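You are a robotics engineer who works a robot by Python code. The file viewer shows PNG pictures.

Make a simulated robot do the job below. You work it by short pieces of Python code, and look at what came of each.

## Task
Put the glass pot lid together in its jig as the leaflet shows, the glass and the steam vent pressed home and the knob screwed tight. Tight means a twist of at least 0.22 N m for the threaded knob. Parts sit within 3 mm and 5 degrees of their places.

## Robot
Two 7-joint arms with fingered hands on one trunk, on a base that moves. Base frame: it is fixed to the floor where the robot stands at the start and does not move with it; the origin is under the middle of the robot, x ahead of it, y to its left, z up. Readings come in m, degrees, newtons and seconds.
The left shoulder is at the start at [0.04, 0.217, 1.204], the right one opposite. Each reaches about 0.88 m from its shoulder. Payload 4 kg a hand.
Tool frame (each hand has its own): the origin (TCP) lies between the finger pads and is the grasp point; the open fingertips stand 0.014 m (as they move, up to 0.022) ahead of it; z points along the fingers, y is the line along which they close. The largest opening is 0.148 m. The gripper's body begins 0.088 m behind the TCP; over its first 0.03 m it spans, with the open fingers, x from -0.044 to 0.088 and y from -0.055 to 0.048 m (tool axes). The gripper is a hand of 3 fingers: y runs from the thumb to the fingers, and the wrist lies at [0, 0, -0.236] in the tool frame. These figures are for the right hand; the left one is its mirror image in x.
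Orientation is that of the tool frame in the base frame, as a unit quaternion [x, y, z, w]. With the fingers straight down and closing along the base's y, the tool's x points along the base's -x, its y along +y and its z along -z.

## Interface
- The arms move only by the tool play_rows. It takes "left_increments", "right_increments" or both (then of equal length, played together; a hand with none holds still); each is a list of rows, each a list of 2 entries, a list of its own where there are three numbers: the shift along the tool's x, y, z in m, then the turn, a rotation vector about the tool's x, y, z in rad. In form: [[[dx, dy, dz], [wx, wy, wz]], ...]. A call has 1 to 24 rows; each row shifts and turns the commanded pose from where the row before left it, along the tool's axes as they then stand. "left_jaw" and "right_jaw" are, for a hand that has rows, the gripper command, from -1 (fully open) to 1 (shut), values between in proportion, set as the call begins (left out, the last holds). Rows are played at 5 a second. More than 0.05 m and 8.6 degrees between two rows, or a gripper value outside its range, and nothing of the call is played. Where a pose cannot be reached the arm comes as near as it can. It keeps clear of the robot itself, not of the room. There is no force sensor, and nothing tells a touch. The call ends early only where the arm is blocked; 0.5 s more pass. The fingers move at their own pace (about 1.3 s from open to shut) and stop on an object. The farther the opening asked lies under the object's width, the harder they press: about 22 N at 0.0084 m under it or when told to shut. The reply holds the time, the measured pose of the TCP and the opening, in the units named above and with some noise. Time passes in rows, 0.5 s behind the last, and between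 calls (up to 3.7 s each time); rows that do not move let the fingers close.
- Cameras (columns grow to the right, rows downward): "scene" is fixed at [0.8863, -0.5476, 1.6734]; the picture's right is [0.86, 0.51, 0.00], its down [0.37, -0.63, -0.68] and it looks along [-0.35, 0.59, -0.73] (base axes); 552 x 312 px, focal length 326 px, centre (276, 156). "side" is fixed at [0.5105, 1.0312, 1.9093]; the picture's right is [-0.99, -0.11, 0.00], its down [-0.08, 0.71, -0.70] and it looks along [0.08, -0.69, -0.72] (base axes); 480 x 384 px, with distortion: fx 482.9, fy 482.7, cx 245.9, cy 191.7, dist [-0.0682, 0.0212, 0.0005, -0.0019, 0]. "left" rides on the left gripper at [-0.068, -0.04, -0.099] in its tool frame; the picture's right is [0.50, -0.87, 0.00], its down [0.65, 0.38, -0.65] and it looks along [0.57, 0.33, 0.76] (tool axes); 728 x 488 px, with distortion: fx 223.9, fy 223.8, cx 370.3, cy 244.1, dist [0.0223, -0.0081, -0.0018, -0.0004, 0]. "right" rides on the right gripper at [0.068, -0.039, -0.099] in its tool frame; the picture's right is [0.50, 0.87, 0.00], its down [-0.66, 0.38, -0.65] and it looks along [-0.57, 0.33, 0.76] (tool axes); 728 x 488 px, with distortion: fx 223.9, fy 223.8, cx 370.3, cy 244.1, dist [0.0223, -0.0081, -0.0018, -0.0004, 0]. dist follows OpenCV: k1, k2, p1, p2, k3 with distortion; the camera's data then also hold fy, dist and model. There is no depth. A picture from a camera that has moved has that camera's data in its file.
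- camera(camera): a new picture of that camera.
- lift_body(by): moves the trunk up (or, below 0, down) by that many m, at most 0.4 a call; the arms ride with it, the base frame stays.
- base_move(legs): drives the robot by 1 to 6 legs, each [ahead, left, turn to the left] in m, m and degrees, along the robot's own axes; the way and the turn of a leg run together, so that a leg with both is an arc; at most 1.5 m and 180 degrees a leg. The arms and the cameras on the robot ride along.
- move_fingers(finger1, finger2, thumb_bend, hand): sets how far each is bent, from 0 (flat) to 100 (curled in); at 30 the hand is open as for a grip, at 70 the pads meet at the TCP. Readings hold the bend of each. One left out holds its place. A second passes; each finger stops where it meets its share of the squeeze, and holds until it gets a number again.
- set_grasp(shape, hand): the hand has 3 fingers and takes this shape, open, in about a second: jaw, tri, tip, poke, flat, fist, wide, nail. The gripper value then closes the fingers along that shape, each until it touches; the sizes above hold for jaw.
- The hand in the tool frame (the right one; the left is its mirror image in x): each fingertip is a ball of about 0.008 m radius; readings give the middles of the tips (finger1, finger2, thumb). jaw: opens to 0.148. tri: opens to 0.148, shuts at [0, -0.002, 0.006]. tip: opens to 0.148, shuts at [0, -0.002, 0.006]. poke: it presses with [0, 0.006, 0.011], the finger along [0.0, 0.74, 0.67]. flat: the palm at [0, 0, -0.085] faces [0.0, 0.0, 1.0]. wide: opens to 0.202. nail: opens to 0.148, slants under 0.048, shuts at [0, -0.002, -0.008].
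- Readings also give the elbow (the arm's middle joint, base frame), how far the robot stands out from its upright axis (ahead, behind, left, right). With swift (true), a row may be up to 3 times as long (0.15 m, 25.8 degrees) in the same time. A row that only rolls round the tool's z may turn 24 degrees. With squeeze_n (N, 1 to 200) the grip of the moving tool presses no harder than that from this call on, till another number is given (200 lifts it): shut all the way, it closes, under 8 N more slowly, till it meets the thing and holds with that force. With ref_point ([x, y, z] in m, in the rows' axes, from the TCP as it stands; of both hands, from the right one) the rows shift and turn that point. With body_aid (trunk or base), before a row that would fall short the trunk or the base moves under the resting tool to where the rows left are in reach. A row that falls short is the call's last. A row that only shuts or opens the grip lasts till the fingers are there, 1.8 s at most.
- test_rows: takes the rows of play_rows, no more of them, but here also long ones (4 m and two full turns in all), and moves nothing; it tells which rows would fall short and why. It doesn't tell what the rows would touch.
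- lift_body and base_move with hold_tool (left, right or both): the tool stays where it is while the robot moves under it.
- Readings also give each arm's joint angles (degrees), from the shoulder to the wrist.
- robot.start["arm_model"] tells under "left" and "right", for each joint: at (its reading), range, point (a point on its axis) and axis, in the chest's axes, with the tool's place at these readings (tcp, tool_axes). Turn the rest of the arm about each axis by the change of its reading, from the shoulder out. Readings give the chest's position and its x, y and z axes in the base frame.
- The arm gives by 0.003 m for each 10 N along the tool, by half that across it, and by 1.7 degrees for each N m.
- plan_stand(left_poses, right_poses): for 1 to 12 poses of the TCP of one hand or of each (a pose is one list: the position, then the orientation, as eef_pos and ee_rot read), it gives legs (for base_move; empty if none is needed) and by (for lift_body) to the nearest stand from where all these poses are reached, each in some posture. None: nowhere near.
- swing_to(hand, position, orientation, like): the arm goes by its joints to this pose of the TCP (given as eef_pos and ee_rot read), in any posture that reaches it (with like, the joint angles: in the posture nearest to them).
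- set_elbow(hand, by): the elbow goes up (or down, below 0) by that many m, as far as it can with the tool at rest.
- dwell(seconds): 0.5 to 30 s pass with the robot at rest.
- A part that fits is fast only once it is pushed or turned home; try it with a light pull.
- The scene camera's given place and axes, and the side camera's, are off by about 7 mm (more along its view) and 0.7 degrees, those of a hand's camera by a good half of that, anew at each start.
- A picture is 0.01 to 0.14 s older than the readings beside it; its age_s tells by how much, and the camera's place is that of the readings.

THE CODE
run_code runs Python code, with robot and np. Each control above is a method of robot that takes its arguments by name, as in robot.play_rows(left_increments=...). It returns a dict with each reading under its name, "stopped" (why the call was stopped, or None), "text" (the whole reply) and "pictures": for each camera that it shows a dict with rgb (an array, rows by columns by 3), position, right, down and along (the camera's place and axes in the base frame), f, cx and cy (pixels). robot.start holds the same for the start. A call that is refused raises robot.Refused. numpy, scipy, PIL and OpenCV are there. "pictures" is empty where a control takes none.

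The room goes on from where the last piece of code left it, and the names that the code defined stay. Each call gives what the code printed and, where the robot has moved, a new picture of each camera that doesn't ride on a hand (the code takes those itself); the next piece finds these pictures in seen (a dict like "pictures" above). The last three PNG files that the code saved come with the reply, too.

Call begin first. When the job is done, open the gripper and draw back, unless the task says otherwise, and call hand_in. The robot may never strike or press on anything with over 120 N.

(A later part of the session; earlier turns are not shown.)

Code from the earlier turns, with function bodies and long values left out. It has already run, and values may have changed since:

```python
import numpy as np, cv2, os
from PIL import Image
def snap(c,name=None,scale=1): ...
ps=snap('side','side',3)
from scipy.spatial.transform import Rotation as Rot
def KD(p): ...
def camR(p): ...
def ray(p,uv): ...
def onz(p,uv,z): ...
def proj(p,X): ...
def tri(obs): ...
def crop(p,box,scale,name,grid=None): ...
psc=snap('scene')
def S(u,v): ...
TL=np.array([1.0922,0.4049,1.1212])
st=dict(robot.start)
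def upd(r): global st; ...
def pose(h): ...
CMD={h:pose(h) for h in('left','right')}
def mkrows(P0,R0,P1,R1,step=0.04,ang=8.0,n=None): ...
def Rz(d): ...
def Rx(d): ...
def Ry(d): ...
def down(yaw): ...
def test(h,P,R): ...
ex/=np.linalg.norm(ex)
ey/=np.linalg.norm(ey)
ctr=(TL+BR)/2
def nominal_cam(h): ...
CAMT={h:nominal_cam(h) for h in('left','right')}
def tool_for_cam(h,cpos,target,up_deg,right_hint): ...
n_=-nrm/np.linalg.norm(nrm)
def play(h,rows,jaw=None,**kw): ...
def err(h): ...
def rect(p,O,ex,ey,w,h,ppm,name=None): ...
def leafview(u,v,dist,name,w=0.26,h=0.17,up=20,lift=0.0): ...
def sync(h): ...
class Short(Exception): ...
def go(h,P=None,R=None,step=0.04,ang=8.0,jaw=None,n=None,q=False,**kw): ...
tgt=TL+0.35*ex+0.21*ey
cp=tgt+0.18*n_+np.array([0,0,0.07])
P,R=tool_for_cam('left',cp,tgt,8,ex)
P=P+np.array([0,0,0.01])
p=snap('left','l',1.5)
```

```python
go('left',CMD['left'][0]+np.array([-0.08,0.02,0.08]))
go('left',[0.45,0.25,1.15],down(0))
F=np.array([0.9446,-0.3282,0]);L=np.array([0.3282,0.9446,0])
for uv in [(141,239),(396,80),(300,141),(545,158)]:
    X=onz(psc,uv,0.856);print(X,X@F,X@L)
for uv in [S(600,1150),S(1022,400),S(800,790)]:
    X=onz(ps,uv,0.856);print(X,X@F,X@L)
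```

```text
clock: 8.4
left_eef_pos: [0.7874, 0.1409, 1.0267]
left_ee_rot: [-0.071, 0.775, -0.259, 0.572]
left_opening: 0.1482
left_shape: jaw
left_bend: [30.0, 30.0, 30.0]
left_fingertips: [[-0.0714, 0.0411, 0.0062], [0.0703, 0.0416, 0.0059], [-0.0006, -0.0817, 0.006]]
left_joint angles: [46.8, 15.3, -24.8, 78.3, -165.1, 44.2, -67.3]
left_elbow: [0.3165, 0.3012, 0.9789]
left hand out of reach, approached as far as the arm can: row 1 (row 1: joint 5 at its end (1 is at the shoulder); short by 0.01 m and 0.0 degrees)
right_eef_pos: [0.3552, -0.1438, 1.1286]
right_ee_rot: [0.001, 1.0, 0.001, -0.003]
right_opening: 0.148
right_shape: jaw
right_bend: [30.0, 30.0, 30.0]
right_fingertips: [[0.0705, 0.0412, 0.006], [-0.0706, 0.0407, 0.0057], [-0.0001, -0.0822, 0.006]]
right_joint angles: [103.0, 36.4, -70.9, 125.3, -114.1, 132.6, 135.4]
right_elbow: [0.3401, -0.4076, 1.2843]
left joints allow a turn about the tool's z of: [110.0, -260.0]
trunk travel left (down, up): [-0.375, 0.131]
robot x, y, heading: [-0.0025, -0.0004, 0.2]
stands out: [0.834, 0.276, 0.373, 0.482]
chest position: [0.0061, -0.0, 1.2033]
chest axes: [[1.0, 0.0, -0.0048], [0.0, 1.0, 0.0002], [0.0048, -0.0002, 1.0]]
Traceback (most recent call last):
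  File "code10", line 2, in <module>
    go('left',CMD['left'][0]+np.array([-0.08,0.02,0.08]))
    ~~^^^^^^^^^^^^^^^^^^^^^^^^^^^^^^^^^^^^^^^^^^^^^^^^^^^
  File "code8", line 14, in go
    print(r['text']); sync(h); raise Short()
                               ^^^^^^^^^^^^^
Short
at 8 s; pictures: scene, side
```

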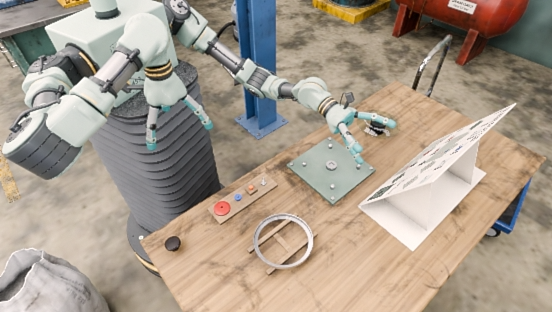

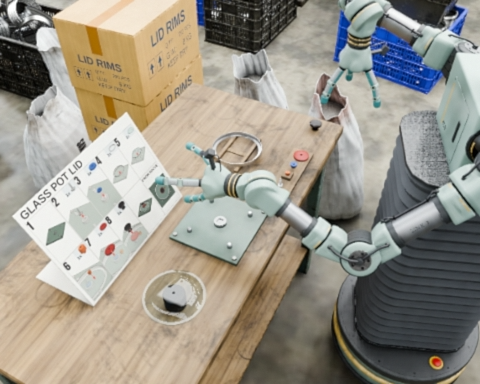

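```python
r=upd(robot.set_elbow(hand='left',by=0.2));print(r['left_joint angles'],r['left_elbow'],r['left_eef_pos']);sync('left')
test('left',[0.65,0.22,1.12],Rot.from_matrix(CMD['left'][1]).as_matrix())
test('left',[0.45,0.25,1.15],down(0))
F=np.array([0.9446,-0.3282,0]);L=np.array([0.3282,0.9446,0])
for uv in [(141,239),(396,80),(300,141),(545,158)]:
    X=onz(psc,uv,0.856);print(X,X@F,X@L)
for uv in [S(600,1150),S(1022,400),S(800,790)]:
    X=onz(ps,uv,0.856);print(X,X@F,X@L)
```

```text
[47.7, 17.1, -28.2, 78.2, -165.2, 42.6, -62.8] [0.3193, 0.3094, 0.983] [0.7874, 0.1412, 1.0266]
left hand would fall short: row 1, 2, 3, 4, 5, 6 (row 1: joint 5 at its end (1 is at the shoulder); short by 0.025 m and 0.0 degrees; another posture of the arm reaches the last pose; with body_aid the robot looks for a place from which the rows are in reach)
left fingertips at the last pose, as now bent (base frame): [[0.689, 0.283, 1.159], [0.641, 0.225, 1.038], [0.642, 0.149, 1.158]]
left hand would fall short: row 1 (row 1: joint 5 at its end (1 is at the shoulder); short by 0.058 m and 12.0 degrees; another posture of the arm reaches the last pose; with body_aid the robot looks for a place from which the rows are in reach)
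left fingertips at the last pose, as now bent (base frame): [[0.523, 0.293, 1.144], [0.381, 0.294, 1.144], [0.451, 0.171, 1.144]]
[ 0.3364 -0.3535  0.856 ] 0.43381056703549775 -0.2234602904559751
[0.7178 0.7667 0.856 ] 0.42640923299405936 0.9598520095017185
[0.5343 0.2145 0.856 ] 0.43430767030394013 0.3780240144809083
[1.2911 0.567  0.856 ] 1.033462575722845 0.9593655693368593
[0.6616 0.6118 0.856 ] 0.4241404146314345 0.7950082023719066
[ 0.3351 -0.3066  0.856 ] 0.41713052887458557 -0.17968007623871332
[0.5435 0.2705 0.856 ] 0.4246132928858045 0.4338483932744232
at 9 s; pictures: scene, side
```

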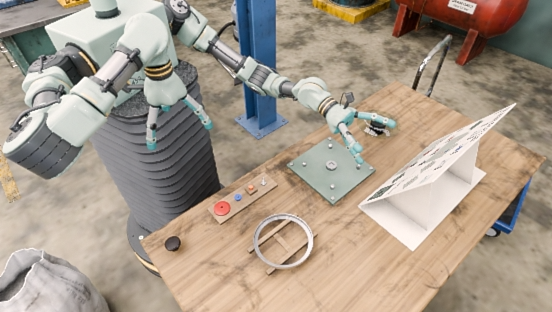

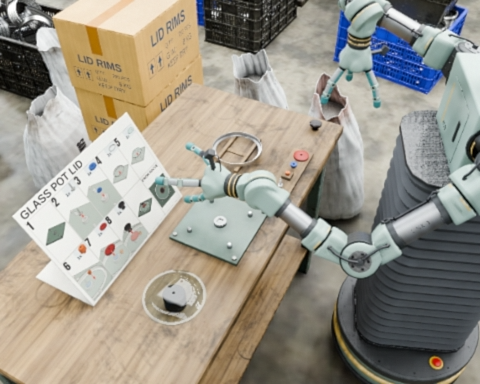

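```python
AM=robot.start['arm_model']
def fk(h,q,chest=None,axes=None,pts=False):
    m=AM[h];R=np.eye(3);t=np.zeros(3);P=[]
    for i in range(7):
        a=np.array(m['axis'][i]);a/=np.linalg.norm(a);p=np.array(m['point'][i])
        P.append(R@p+t)
        Ri=Rot.from_rotvec(a*np.radians(q[i]-m['at'][i])).as_matrix()
        t=t+R@(p-Ri@p);R=R@Ri
    c=np.array(st['chest position']) if chest is None else chest
    A=np.array(st['chest axes']).T if axes is None else axes
    T=c+A@(R@np.array(m['tcp'])+t);RR=A@R@np.array(m['tool_axes']).T
    if pts: return T,RR,[c+A@x for x in P]
    return T,RR
for h in('left','right'):
    T,RR=fk(h,st[h+'_joint angles']);print(T-pose(h)[0],np.degrees(Rot.from_matrix(RR@pose(h)[1].T).as_rotvec()))
q0=np.array(st['left_joint angles']);q1=np.array(AM['left']['at'])
for s in np.linspace(0,1,11):
    T,RR,P=fk('left',q0+(q1-q0)*s,pts=True)
    tips=[T+RR@np.array(t) for t in st['left_fingertips']]
    print(round(s,1),T,min(t[2] for t in tips).round(3),min((t-ctr)@n_ for t in tips).round(3),P[3],P[5])
```

```text
[-0.0035 -0.0016  0.0061] [-0.0692 -0.3669 -0.3079]
[-0.0044 -0.0006  0.0037] [-0.0121 -0.3697 -0.018 ]
0.0 [0.7839 0.1396 1.0327] 0.952 0.106 [0.32   0.3099 0.9877] [0.5659 0.2153 1.0806]
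0.1 [0.7781 0.1084 1.0606] 0.981 0.121 [0.3413 0.3181 1.0224] [0.5718 0.2006 1.1278]
0.2 [0.765  0.0853 1.0814] 1.004 0.143 [0.358  0.3264 1.059 ] [0.5731 0.188  1.1716]
0.3 [0.7462 0.0718 1.096 ] 1.022 0.16 [0.37   0.3349 1.0968] [0.5706 0.1781 1.2117]
0.4 [0.723  0.0687 1.1061] 1.038 0.176 [0.3771 0.3436 1.1352] [0.5654 0.1711 1.2484]
0.5 [0.6959 0.0759 1.1137] 1.053 0.197 [0.3795 0.3526 1.1735] [0.5582 0.1672 1.2818]
0.6 [0.6655 0.0921 1.1212] 1.069 0.224 [0.3771 0.3617 1.2113] [0.5496 0.1667 1.3125]
0.7 [0.6314 0.1153 1.1303] 1.089 0.258 [0.3703 0.3711 1.2479] [0.54   0.1695 1.3407]
0.8 [0.5936 0.1428 1.1425] 1.112 0.299 [0.3592 0.3807 1.2827] [0.5295 0.1759 1.3669]
0.9 [0.5518 0.1716 1.1587] 1.141 0.348 [0.344  0.3905 1.3154] [0.518  0.1856 1.3916]
1.0 [0.5064 0.1986 1.1791] 1.173 0.403 [0.3253 0.4004 1.3453] [0.5055 0.1986 1.4149]
at 9 s; pictures: none, as the robot has not moved
```

```python
def swing(h,P,R,like=None):
    kw={} if like is None else {'like':[float(x) for x in like]}
    r=upd(robot.swing_to(hand=h,position=[float(x) for x in P],orientation=Rot.from_matrix(R).as_quat().tolist(),**kw))
    CMD[h]=(np.array(P,float),R);e=err(h)
    print(h,'at',pose(h)[0],'err',e[0].round(1),e[1].round(1),st[h+'_joint angles'],st['clock'])
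    return r
swing('left',[0.5,0.2,1.17],down(0),AM['left']['at'])
for uv in [(235,119),(259,138),(287,121)]:
    X=onz(psc,uv,0);print(X,X@F,X@L)
```

```text
left at [0.4996 0.2006 1.1708] err [-0.4  0.6  0.8] [-0.3 -0.1 -0.2] [116.1, 36.4, -92.7, 90.9, -114.2, 127.6, -79.3] 12.3
[-0.388   0.9709  0.    ] -0.6852029474869099 0.7897956891080585
[-0.1099  0.8861  0.    ] -0.39465971784909065 0.8009172170556053
[-0.0254  1.1582 -0.    ] -0.4041284653651444 1.085726859063711
at 12 s; pictures: scene, side
```

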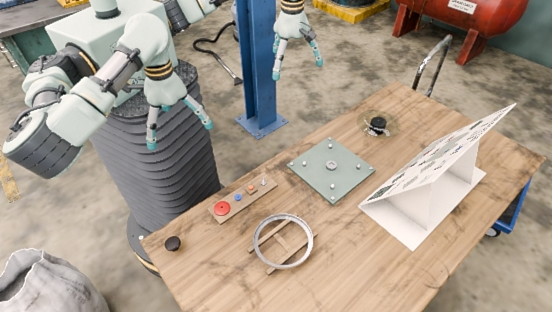

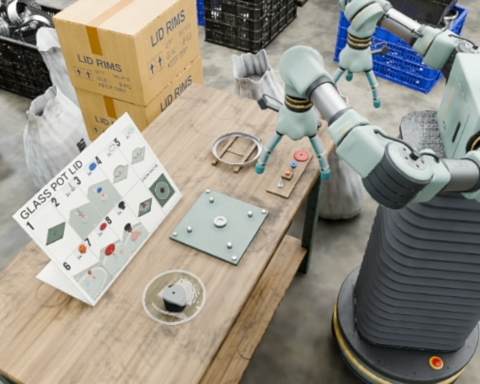

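```python
r=upd(robot.base_move(legs=[[0,0,-19.4],[0.095,0.29,0]]));print(r['text'])
sync('left');sync('right')
```

```text
clock: 15.9
left_eef_pos: [0.7245, 0.265, 1.1685]
left_ee_rot: [0.169, 0.986, -0.002, -0.001]
left_opening: 0.1482
left_shape: jaw
left_bend: [30.0, 30.0, 30.0]
left_fingertips: [[-0.0714, 0.0411, 0.0062], [0.0703, 0.0416, 0.0059], [-0.0006, -0.0817, 0.006]]
left_joint angles: [116.0, 36.4, -92.7, 90.9, -114.2, 127.6, -79.3]
left_elbow: [0.6174, 0.5172, 1.3386]
right_eef_pos: [0.4734, -0.0108, 1.1292]
right_ee_rot: [0.169, 0.986, 0.0, -0.001]
right_opening: 0.148
right_shape: jaw
right_bend: [30.0, 30.0, 30.0]
right_fingertips: [[0.0705, 0.0412, 0.006], [-0.0706, 0.0407, 0.0057], [-0.0001, -0.0822, 0.006]]
right_joint angles: [103.0, 36.3, -71.0, 125.2, -114.1, 132.5, 135.4]
right_elbow: [0.3709, -0.2577, 1.2832]
trunk travel left (down, up): [-0.374, 0.131]
robot x, y, heading: [0.1833, 0.2367, -19.1]
stands out: [0.595, 0.276, 0.48, 0.48]
chest position: [0.1906, 0.2395, 1.2034]
chest axes: [[0.9438, -0.3305, -0.0049], [0.3305, 0.9438, -0.0014], [0.0051, -0.0003, 1.0]]
at 16 s; pictures: scene, side
```

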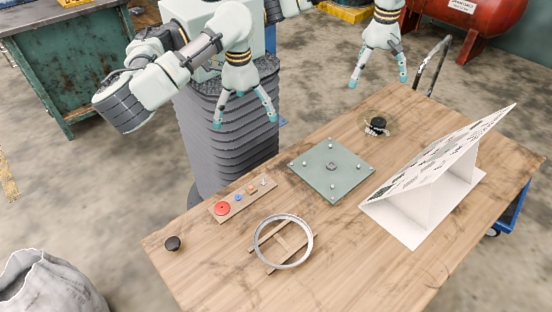

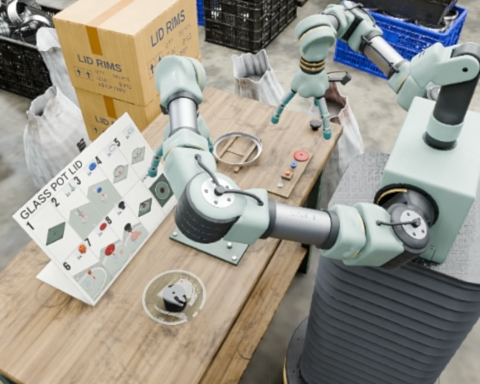

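```python
Y0=-19.16
F=Rz(Y0)[:,0];L=Rz(Y0)[:,1];Z=np.array([0,0,1.])
def T(f,l,z): return f*F+l*L+z*Z
def iT(X): X=np.array(X);return X@Rz(Y0)
def D(y): return down(Y0+y)
JIG=np.array([0.6841,0.1508,0.874])
go('left',[JIG[0],JIG[1],1.0],D(0))
rs=[robot.camera(camera='left') for i in range(8)]
print(rs[0].keys())
print(np.array([r['pictures']['left']['position'] for r in rs]))
print(np.array([r['pictures']['left']['along'] for r in rs]))
print([r.get('clock') for r in rs])
Image.fromarray(rs[0]['pictures']['left']['rgb']).resize((1456,976),Image.BICUBIC).save('l.png')
```

```text
left at [0.6821 0.149  1.002 ] err mm [-2.  -1.8  2. ] deg [-0.1  0.  -0.4] open 0.1482 t 17.8
dict_keys(['stopped', 'text', 'taken', 'pictures'])
[[0.7323 0.0889 1.1022]
 [0.7323 0.0889 1.1022]
 [0.7323 0.0889 1.1022]
 [0.7323 0.0889 1.1022]
 [0.7323 0.0889 1.1022]
 [0.7323 0.0889 1.1022]
 [0.7323 0.0889 1.1022]
 [0.7323 0.0889 1.1022]]
[[-0.4248  0.4953 -0.7578]
 [-0.4248  0.4953 -0.7578]
 [-0.4248  0.4953 -0.7578]
 [-0.4248  0.4953 -0.7578]
 [-0.4248  0.4953 -0.7578]
 [-0.4248  0.4953 -0.7578]
 [-0.4248  0.4953 -0.7578]
 [-0.4248  0.4953 -0.7578]]
[None, None, None, None, None, None, None, None]
at 18 s; pictures: scene, side, l.png
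```

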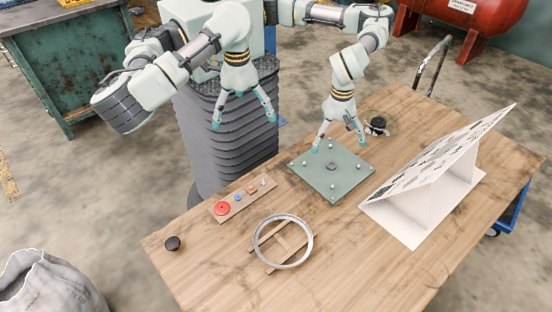

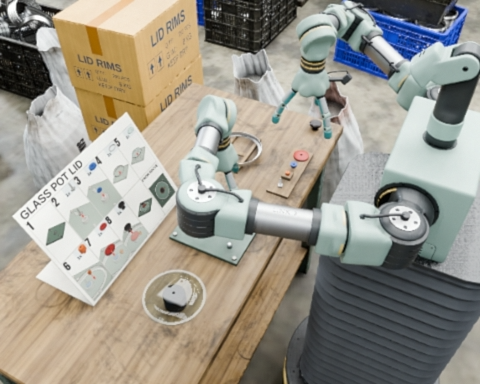

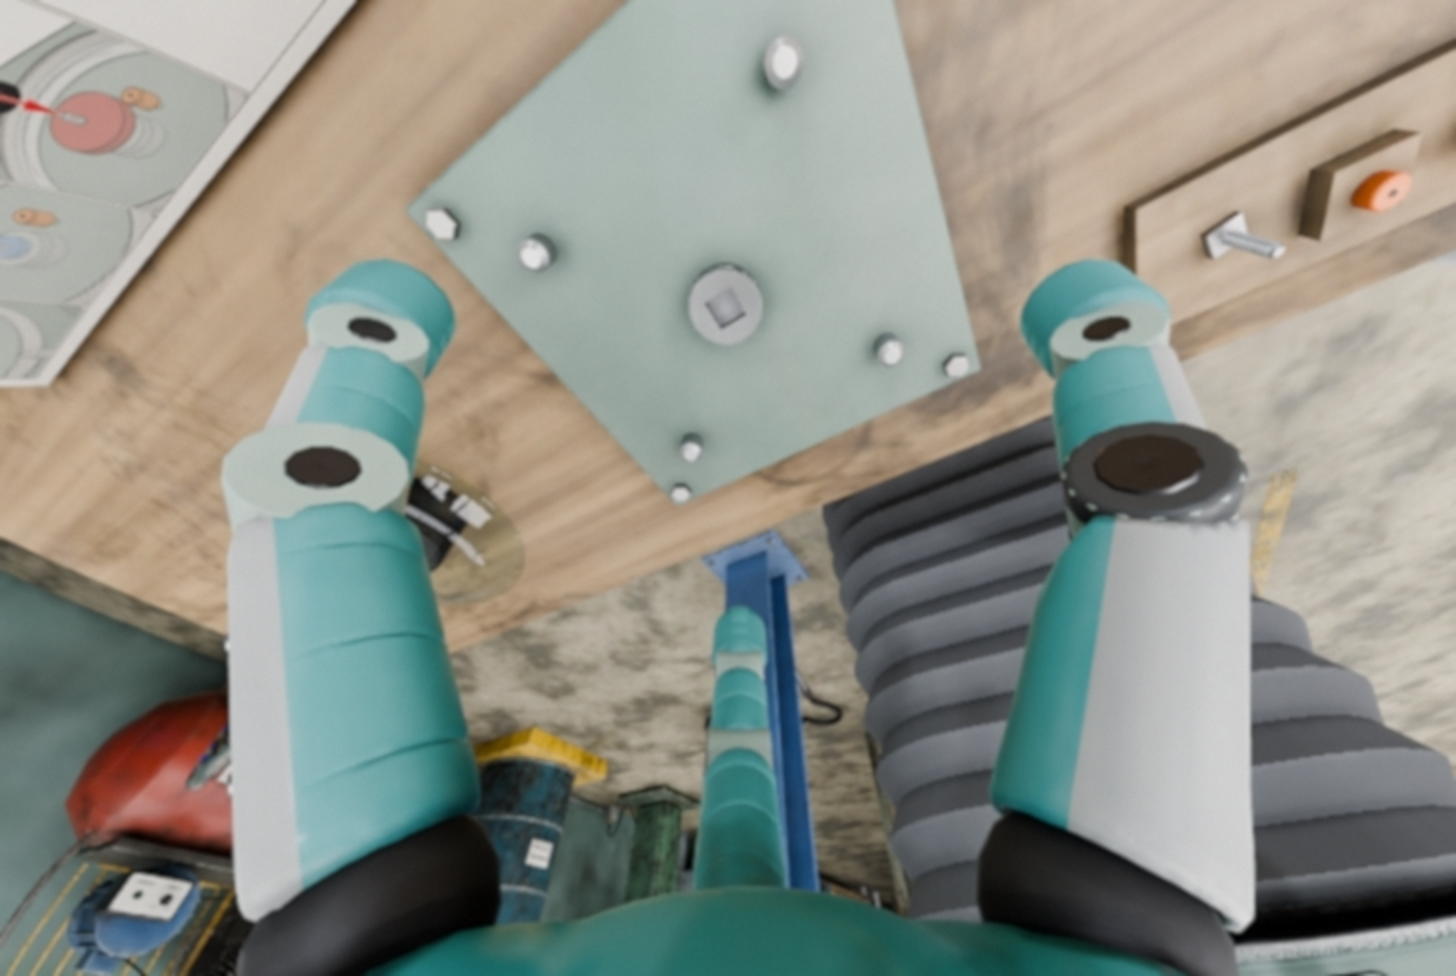

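```python
A=[];B=[];C=[];Q=[];RR=[]
for i in range(14):
    r=upd(robot.dwell(seconds=0.5));p=snap('left');p2=snap('right')
    P,R=pose('left');A.append(P);B.append(p['position']);C.append(R.T@(p['position']-P));Q.append(p['along'])
    P,R=pose('right');RR.append(R.T@(p2['position']-P))
print(np.array(A));print(np.array(B));print(np.mean(C,0),np.std(C,0),np.mean(RR,0));print(np.std(Q,0))
```

```text
[[0.6828 0.1486 1.0021]
 [0.6818 0.1483 1.003 ]
 [0.6818 0.1484 1.003 ]
 [0.6818 0.1484 1.003 ]
 [0.6818 0.1484 1.003 ]
 [0.6818 0.1484 1.003 ]
 [0.6818 0.1484 1.003 ]
 [0.6818 0.1484 1.003 ]
 [0.6818 0.1484 1.003 ]
 [0.6818 0.1484 1.003 ]
 [0.6818 0.1484 1.003 ]
 [0.6818 0.1484 1.003 ]
 [0.6818 0.1484 1.003 ]
 [0.6818 0.1484 1.003 ]]
[[0.7341 0.0892 1.1014]
 [0.7346 0.0893 1.1021]
 [0.7346 0.0894 1.1021]
 [0.7346 0.0894 1.1021]
 [0.7346 0.0894 1.1021]
 [0.7346 0.0894 1.1021]
 [0.7346 0.0894 1.1021]
 [0.7346 0.0894 1.1021]
 [0.7346 0.0894 1.1021]
 [0.7346 0.0894 1.1021]
 [0.7346 0.0894 1.1021]
 [0.7346 0.0894 1.1021]
 [0.7346 0.0894 1.1021]
 [0.7346 0.0894 1.1021]]
[-0.0689 -0.0386 -0.0992] [0.0004 0.0003 0.0001] [ 0.0683 -0.0398 -0.0989]
[0.0008 0.0005 0.0001]
at 25 s; pictures: scene, side
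```

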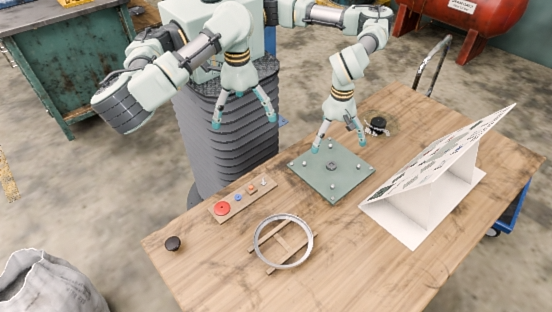

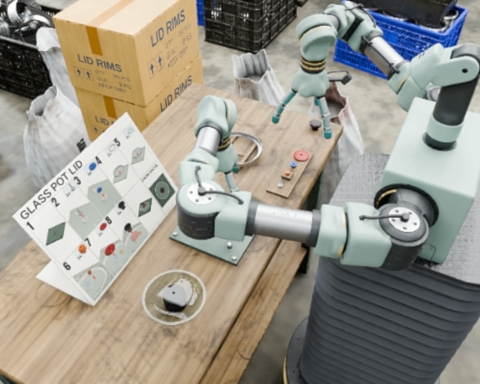

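```python
def campose(h,p):
    R=camR(p)@CAMT[h][1].T
    return p['position']-R@CAMT[h][0],R
for i in range(8):
    go('left',CMD['left'][0]+[0,0,-0.003],q=True)
    p=snap('left');a=(campose('left',p)[0]-CMD['left'][0])*1000;e=err('left')[0]
    upd(robot.dwell(seconds=1));p=snap('left');P,R=campose('left',p)
    print(e.round(1),a.round(1),'|',err('left')[0].round(1),((P-CMD['left'][0])*1000).round(1),np.degrees(Rot.from_matrix(R@CMD['left'][1].T).as_rotvec()).round(2),err('left')[1].round(2))
```

```text
[-2.5 -2.   1.1] [-2.  -1.3  1.7] | [-2.1 -2.2  1. ] [-1.6 -1.5  1.5] [ 0.01 -0.1   0.11] [0.02 0.11 0.05]
[-0.9 -2.2  0.2] [-0.8 -2.   0.2] | [-1.  -2.1  0.1] [-0.9 -1.9  0.1] [ 0.04 -0.09  0.21] [0.02 0.11 0.05]
[-1.9 -1.2  1.7] [-1.7 -0.   1.4] | [-1.8 -1.2  1.6] [-1.6 -0.   1.3] [-0.03 -0.07  0.12] [0.02 0.11 0.05]
[ 0.4 -1.6  1.4] [-0.5 -0.6  0.9] | [ 0.1 -2.   1. ] [-0.8 -1.   0.6] [-0.01 -0.04  0.13] [0.02 0.11 0.05]
[-0.4 -0.7  0.6] [-0.2 -0.1  1.1] | [-0.4 -0.7  0.5] [-0.3 -0.1  1. ] [-0.12 -0.09  0.17] [0.02 0.11 0.05]
[-1.1 -1.   2. ] [-1.3 -0.4  2.1] | [-1.4 -1.   1.8] [-1.6 -0.4  1.9] [-0.06 -0.05  0.17] [0.02 0.11 0.05]
[-1.3 -0.4  1.2] [ 0.5 -0.1  1.6] | [-1.4 -0.3  1. ] [0.5 0.  1.5] [-0.1  -0.1   0.16] [0.02 0.11 0.05]
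[-0.8 -0.8  1.3] [-1.4 -1.   0.9] | [-1.  -0.8  1.2] [-1.6 -0.9  0.8] [-0.08 -0.01  0.17] [0.02 0.11 0.05]
at 38 s; pictures: scene, side
```

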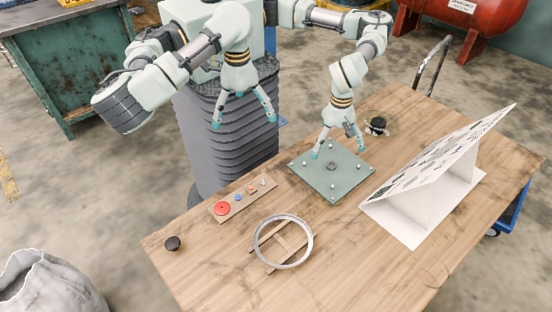

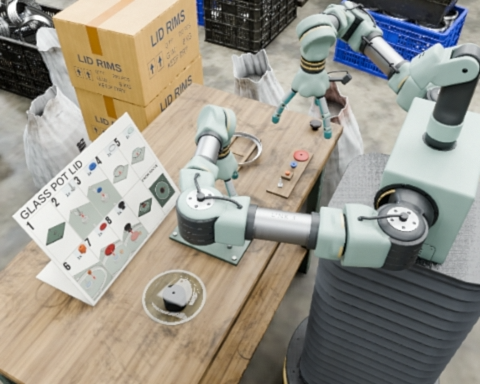

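```python
import pickle
LOG=[]
def look(h,tag='',settle=0.5):
    if settle: upd(robot.dwell(seconds=settle))
    p=dict(snap(h))
    p['hand']=h;p['tag']=tag;p['tcp']=pose(h);p['cmd']=CMD[h];p['tips']=np.array(st[h+'_fingertips']);p['id']=len(LOG)
    p['nom']=(p['position'].copy(),camR(p))
    LOG.append(p);return p
def sheet(ps_,name,cols=3,scale=0.75,box=None):
    ims=[]
    for p in ps_:
        im=p['rgb'] if isinstance(p,dict) else p
        if box: im=im[box[1]:box[3],box[0]:box[2]]
        ims.append(cv2.resize(im,None,fx=scale,fy=scale,interpolation=cv2.INTER_CUBIC if scale>1 else cv2.INTER_AREA))
    while len(ims)%cols: ims.append(ims[0]*0)
    Image.fromarray(np.vstack([np.hstack(ims[i:i+cols]) for i in range(0,len(ims),cols)])).save(name+'.png')
print([l for l in st['text'].split('\n') if 'allow' in l],st['left_joint angles'])
Jf,Jl,_=iT(JIG);print(Jf,Jl)
for yaw,z in [(0,0.94),(40,0.97),(80,0.94),(-40,0.94),(-80,0.97)]:
    go('left',T(Jf,Jl,z),D(yaw),ang=8);look('left','jig');print(st['left_joint angles'])
sheet(LOG,'a')
```

```text
[] [92.0, 23.9, -90.2, 97.2, -123.8, 109.9, -51.9]
0.5967111255250536 0.36697313617569305
left at [0.6831 0.15   0.9415] err mm [-1.  -0.8  1.5] deg [0.  0.1 0. ] open 0.1482 t 38.8
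[88.3, 24.0, -91.5, 97.1, -125.9, 106.6, -50.4]
left at [0.6836 0.1483 0.9712] err mm [-0.5 -2.5  1.2] deg [0.1 0.  0.1] open 0.1482 t 40.8
[87.2, 23.7, -84.5, 97.0, -131.2, 116.3, -15.6]
left at [0.684  0.15   0.9409] err mm [-0.1 -0.8  0.9] deg [ 0.3 -0.1  0.2] open 0.1482 t 42.9
[80.3, 23.3, -80.1, 97.0, -139.5, 120.0, 21.8]
left at [0.6839 0.15   0.9409] err mm [-0.2 -0.8  0.9] deg [0.2 0.  0.2] open 0.1482 t 46.8
[90.3, 23.5, -96.4, 96.7, -121.9, 100.9, -87.6]
left at [0.6824 0.1489 0.972 ] err mm [-1.7 -1.9  2. ] deg [0.  0.  0.1] open 0.1482 t 48.7
[97.5, 23.5, -100.0, 97.3, -114.4, 98.6, -127.1]
at 49 s; pictures: scene, side, a.png
```

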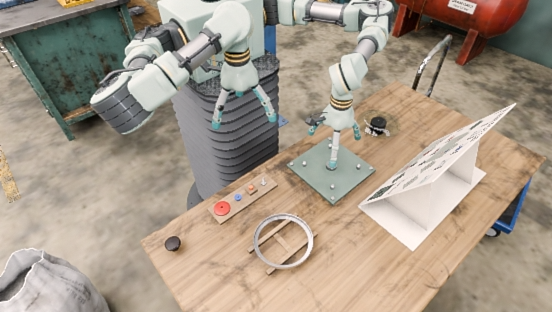

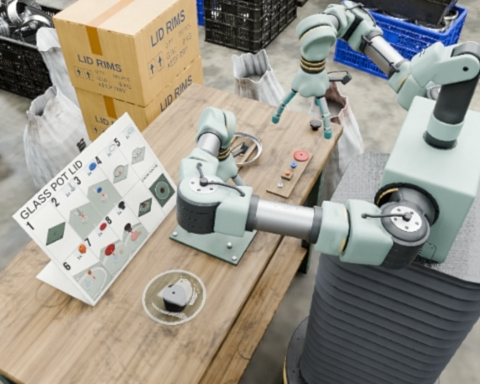

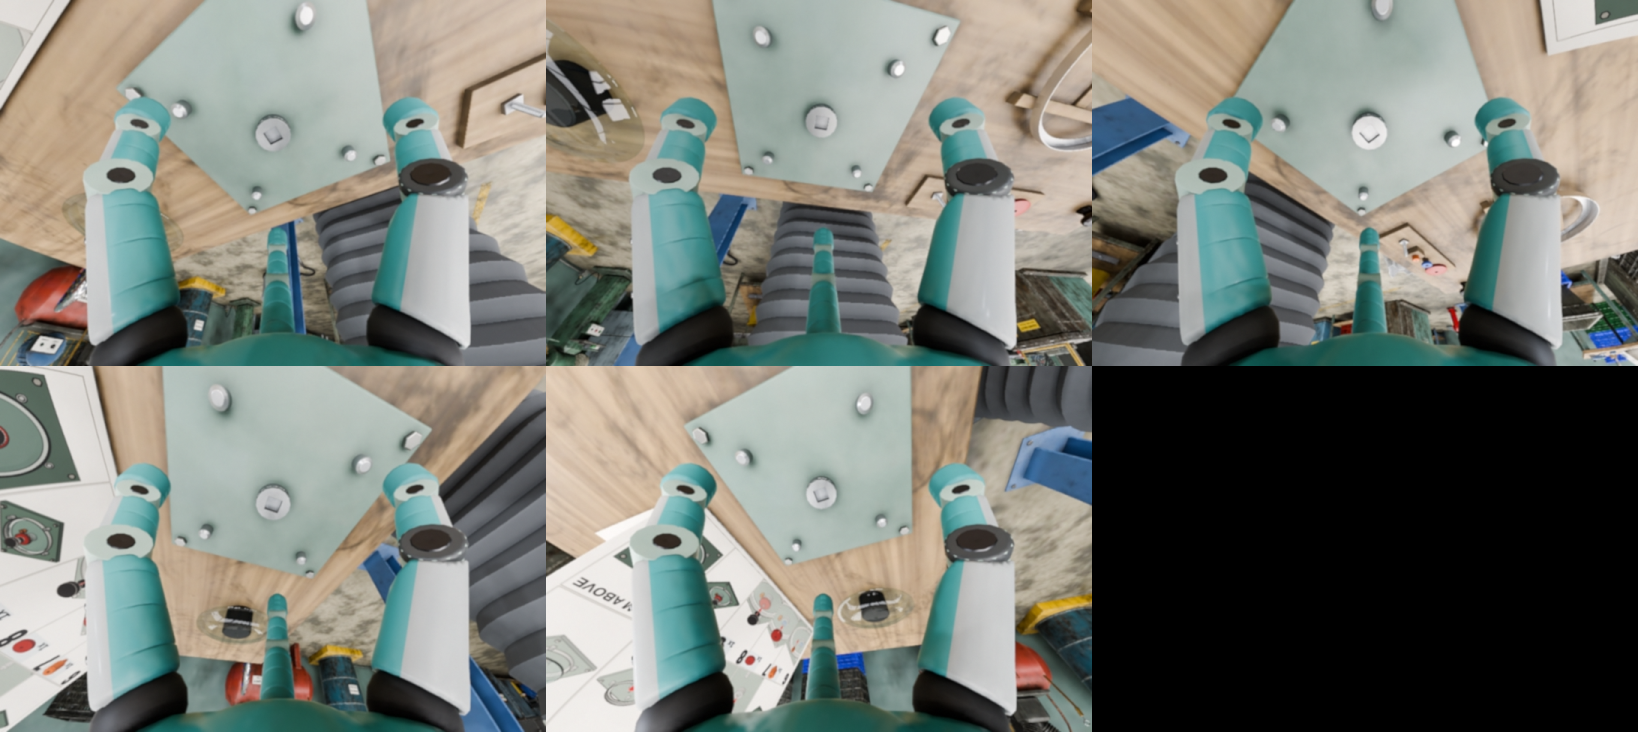

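```python
def tiltaway(h,yaw,t):
    # tilt so that the camera gets lower (t>0) or more overhead (t<0)
    R=D(yaw);c=R@CAMT[h][0];c[2]=0;c/=np.linalg.norm(c)
    ax=np.cross(Z,c)
    return Rot.from_rotvec(ax*np.radians(t)).as_matrix()@R
go('left',T(Jf,Jl,0.97),D(0))
for P,R in [(T(Jf,Jl,0.97),tiltaway('left',0,-25)),(T(Jf,Jl,1.04),D(60)),(T(Jf,Jl,0.97),D(140)),(T(Jf,Jl,0.95),D(190)),(T(Jf,Jl,0.97),tiltaway('left',170,25))]:
    go('left',P,R);look('left','jig');print(st['left_joint angles'])
go('left',T(Jf,Jl,1.0),D(90))
G=np.array([0.754,0.4112,0.895]);Gf,Gl,_=iT(G)
for yaw,z in [(90,0.97),(0,0.97),(-80,0.97)]:
    go('left',T(Gf,Gl,1.0),D(yaw),q=True);go('left',T(Gf,Gl,z));look('left','glass');print(st['left_joint angles'])
sheet(LOG[5:10],'a');sheet(LOG[10:13],'b',cols=2,scale=2,box=(180,0,560,330))
```

```text
left at [0.6825 0.1494 0.9717] err mm [-1.6 -1.4  1.7] deg [ 0.1  0.1 -0.1] open 0.1482 t 51.8
left at [0.6823 0.1493 0.9719] err mm [-1.8 -1.5  1.9] deg [-0.1 -0.3  0.1] open 0.1482 t 53.1
[82.7, 35.2, -84.8, 120.6, -144.6, 95.5, -32.4]
left at [0.6829 0.149  1.0418] err mm [-1.2 -1.8  1.8] deg [-0.2 -0.1  0.1] open 0.1482 t 55.8
[91.9, 23.2, -79.7, 96.2, -131.4, 125.3, -0.5]
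left at [0.6831 0.1511 0.9706] err mm [-1.   0.3  0.6] deg [-0.1 -0.2  0.2] open 0.1482 t 58.7
[80.6, 23.0, -75.1, 97.5, -143.0, 127.3, 77.4]
left at [0.6831 0.1497 0.951 ] err mm [-1.  -1.1  1. ] deg [ 0.2 -0.1 -0. ] open 0.1482 t 61.1
[79.0, 22.9, -76.2, 97.2, -143.4, 125.3, 128.1]
left at [0.684  0.1499 0.9714] err mm [-0.1 -0.9  1.4] deg [ 0.  -0.  -0.1] open 0.1482 t 63.0
[70.5, 34.6, -67.2, 118.9, -148.5, 106.4, 123.9]
left at [0.6832 0.1503 1.0014] err mm [-0.9 -0.5  1.4] deg [ 0.3  0.  -0.2] open 0.1482 t 66.2
left at [0.753  0.4109 0.9716] err mm [-1.  -0.3  1.6] deg [ 0.2 -0.  -0.1] open 0.1482 t 69.7
[95.9, 59.2, -96.9, 102.4, -121.3, 105.9, 9.5]
left at [0.754  0.4097 0.9708] err mm [ 0.  -1.5  0.8] deg [ 0.   0.1 -0.2] open 0.1482 t 73.7
[102.3, 58.5, -106.1, 102.5, -115.9, 99.8, -77.9]
left at [0.753  0.4108 0.9716] err mm [-1.  -0.4  1.6] deg [-0.2 -0.1 -0. ] open 0.1482 t 77.4
[108.2, 57.6, -114.7, 102.8, -111.1, 94.0, -155.4]
at 78 s; pictures: scene, side, a.png, b.png
```

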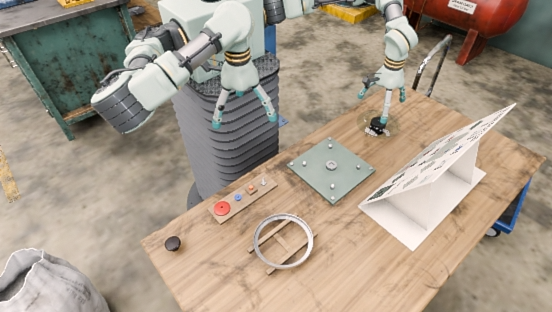

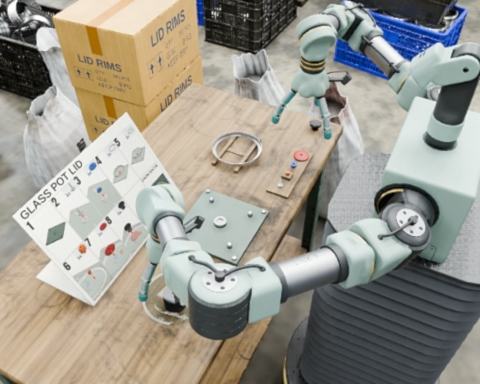

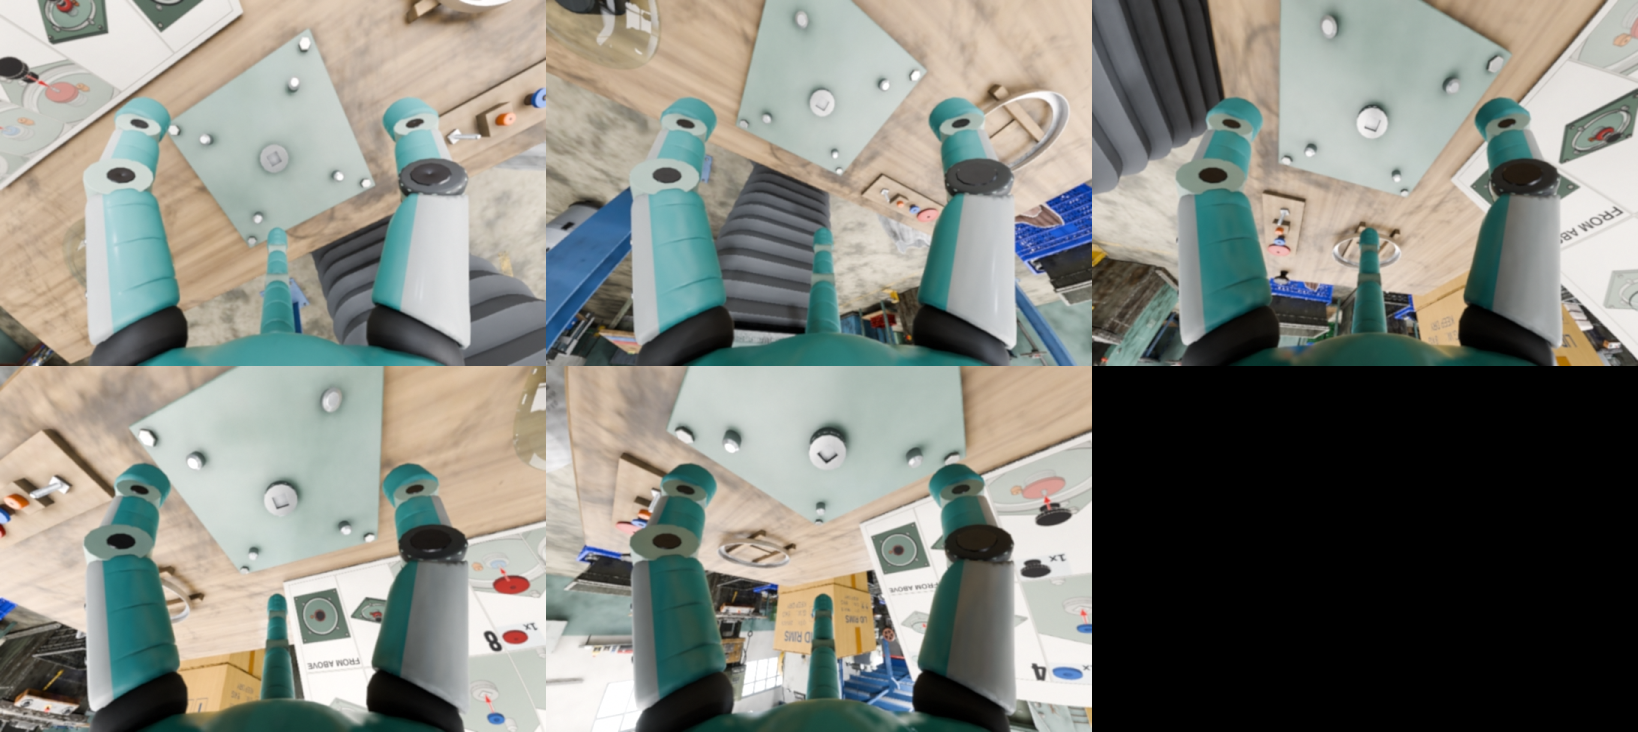

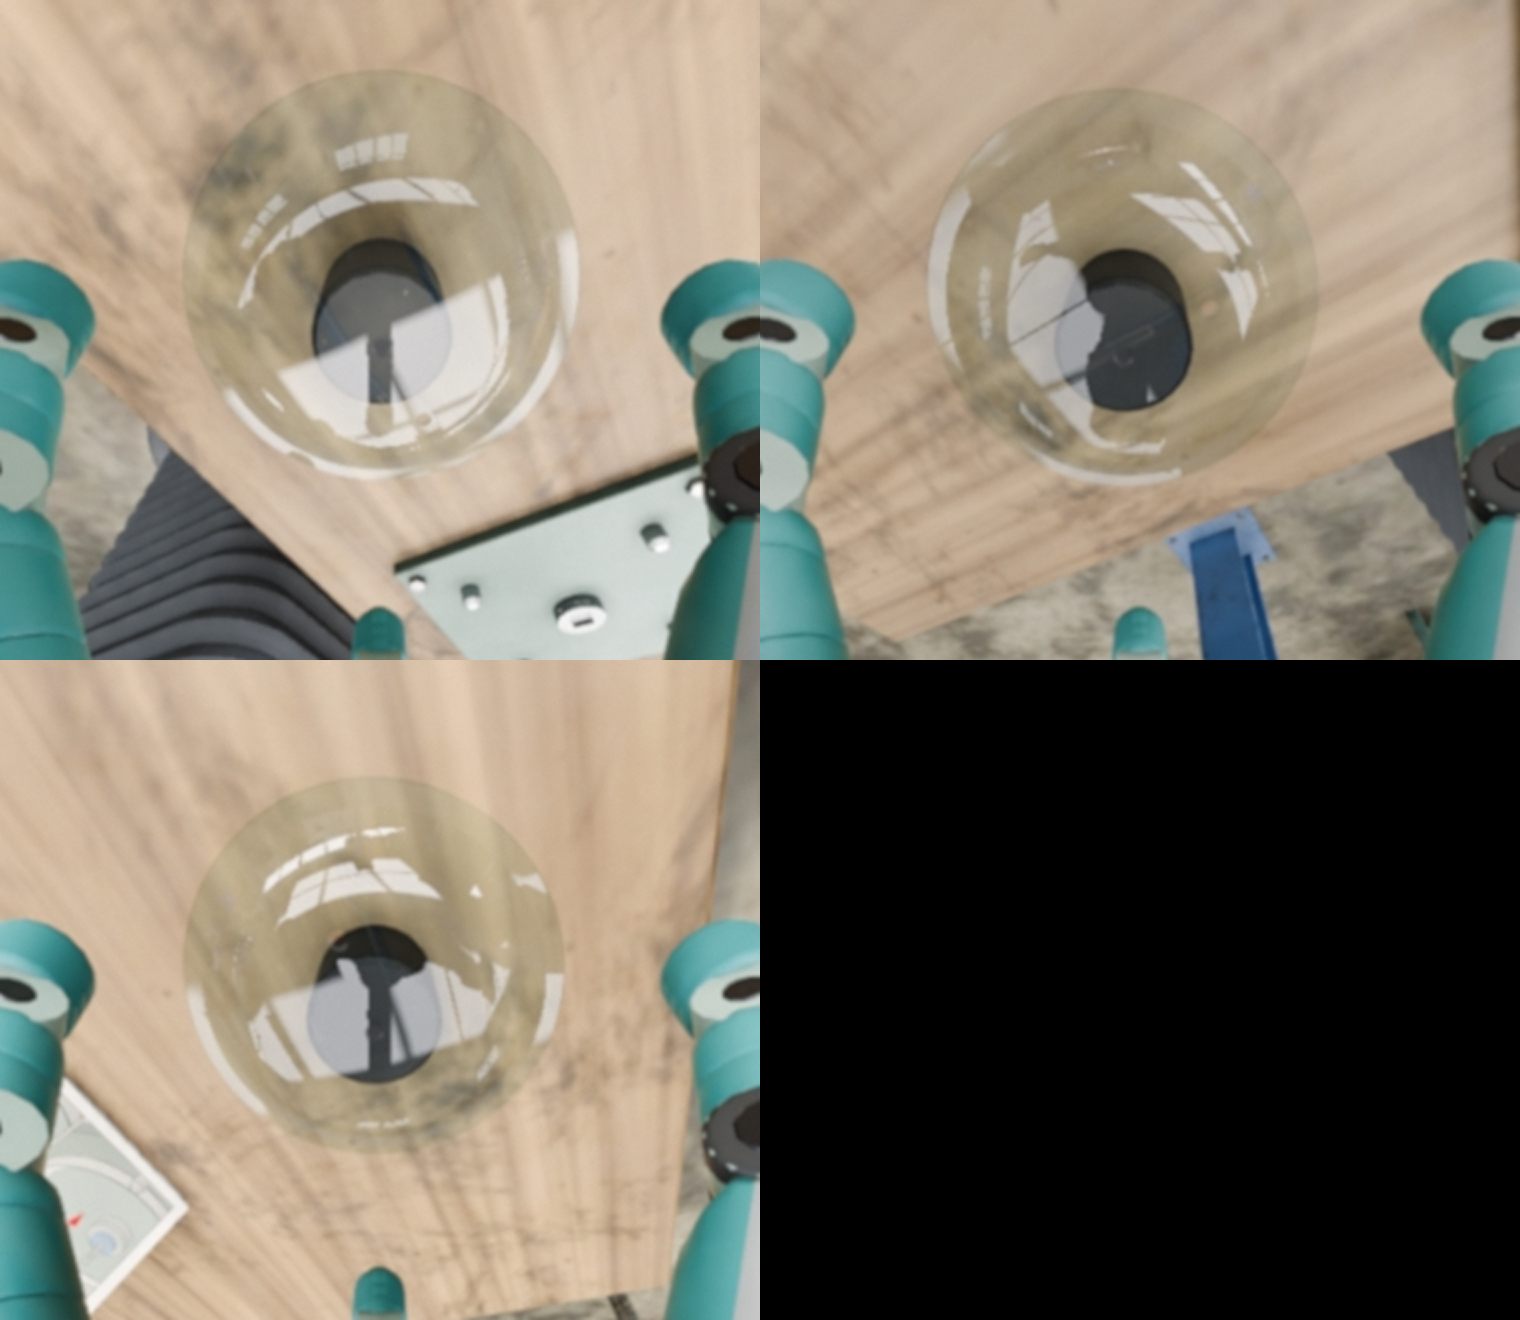

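```python
go('left',T(Gf-0.05,Gl+0.02,1.08),D(0))
print(st['right_joint angles'])
go('right',T(0.5,0.2,1.05),D(0)); print(st['right_joint angles'])
go('right',T(Jf,Jl,1.0),D(0)); print(st['right_joint angles'],[l for l in st['text'].split('\n') if 'allow' in l])
look('right','jig');
```

```text
left at [0.7109 0.4455 1.0804] err mm [-2.4 -1.   0.4] deg [-0.2 -0.2  0. ] open 0.1482 t 80.4
[103.0, 36.3, -71.0, 125.1, -114.1, 132.6, 135.2]
right at [0.5338 0.0235 1.0514] err mm [-4.1 -1.3  1.4] deg [ 0.2  0.2 -0.2] open 0.148 t 82.3
[94.2, 28.1, -78.1, 118.3, -123.8, 124.8, 137.8]
right at [0.6823 0.149  1.0014] err mm [-1.8 -1.8  1.4] deg [-0.1  0.2 -0.3] open 0.148 t 83.9
[91.7, 0.1, -85.5, 77.3, -128.2, 116.4, 128.5] ["right joints allow a turn about the tool's z of: [60.0, -300.0]"]
at 84 s; pictures: scene, side
```

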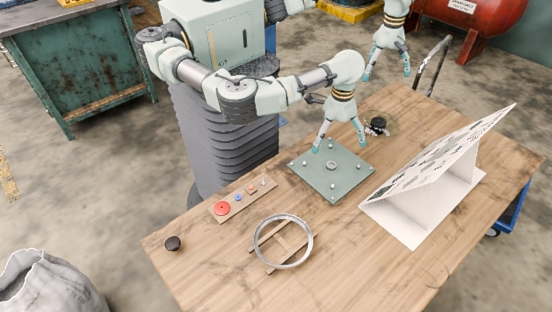

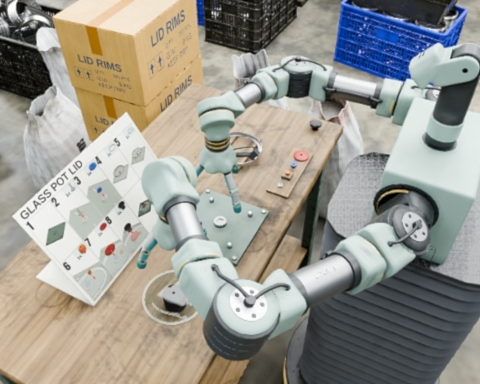

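```python
n0=len(LOG)-1
for P,R in [(T(Jf,Jl,0.94),D(-30)),(T(Jf,Jl,0.96),D(20)),(T(Jf,Jl,0.97),tiltaway('right',20,25)),(T(Jf,Jl,0.94),D(70)),(T(Jf,Jl,1.03),D(110)),(T(Jf,Jl,0.94),D(150)),(T(Jf,Jl,0.97),tiltaway('right',190,-20)),(T(Jf,Jl,0.96),D(200)),(T(Jf,Jl,0.94),D(250))]:
    go('right',P,R);look('right','jig');print(st['right_joint angles'])
sheet(LOG[n0:],'a',cols=4,scale=0.55)
```

```text
right at [0.6817 0.15   0.941 ] err mm [-2.4 -0.8  1. ] deg [0.2 0.1 0. ] open 0.148 t 85.6
[83.0, -0.1, -83.7, 77.4, -136.7, 115.7, 157.9]
right at [0.6819 0.1488 0.9614] err mm [-2.2 -2.   1.4] deg [-0.   0.2  0.2] open 0.148 t 88.0
[89.5, 0.2, -89.8, 77.5, -125.8, 109.6, 111.7]
right at [0.6813 0.1491 0.972 ] err mm [-2.8 -1.7  2. ] deg [-0.1  0.2 -0. ] open 0.148 t 89.8
[80.7, 13.5, -80.8, 104.1, -141.7, 95.2, 130.5]
right at [0.6815 0.1492 0.9393] err mm [-2.6 -1.6 -0.7] deg [-0.1 -0.2  0.2] open 0.148 t 92.9
[91.3, -0.1, -96.7, 77.9, -118.7, 100.6, 66.4]
right at [0.681  0.1506 1.0309] err mm [-3.1 -0.2  0.9] deg [-0.2  0.1 -0. ] open 0.148 t 95.6
[103.1, -0.4, -97.3, 76.7, -108.4, 103.9, 23.2]
right at [0.6808 0.1491 0.9404] err mm [-3.3 -1.7  0.4] deg [-0.2 -0.1 -0. ] open 0.148 t 97.6
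[95.8, -0.9, -103.6, 77.8, -109.3, 93.0, -10.8]
right at [0.6814 0.1499 0.971 ] err mm [-2.7 -0.9  1. ] deg [ 0.1 -0.2 -0.3] open 0.148 t 99.8
[98.3, 9.4, -102.4, 101.1, -122.9, 77.1, -26.0]
right at [0.6815 0.1498 0.9612] err mm [-2.6 -1.   1.2] deg [0.2 0.  0.2] open 0.148 t 101.4
[100.2, -1.2, -106.9, 78.2, -102.6, 89.6, -60.7]
right at [0.6816 0.1495 0.9404] err mm [-2.5 -1.3  0.4] deg [ 0.2 -0.1  0.1] open 0.148 t 103.7
[99.8, -2.0, -110.3, 77.9, -100.5, 85.5, -109.1]
at 104 s; pictures: scene, side, a.png
```

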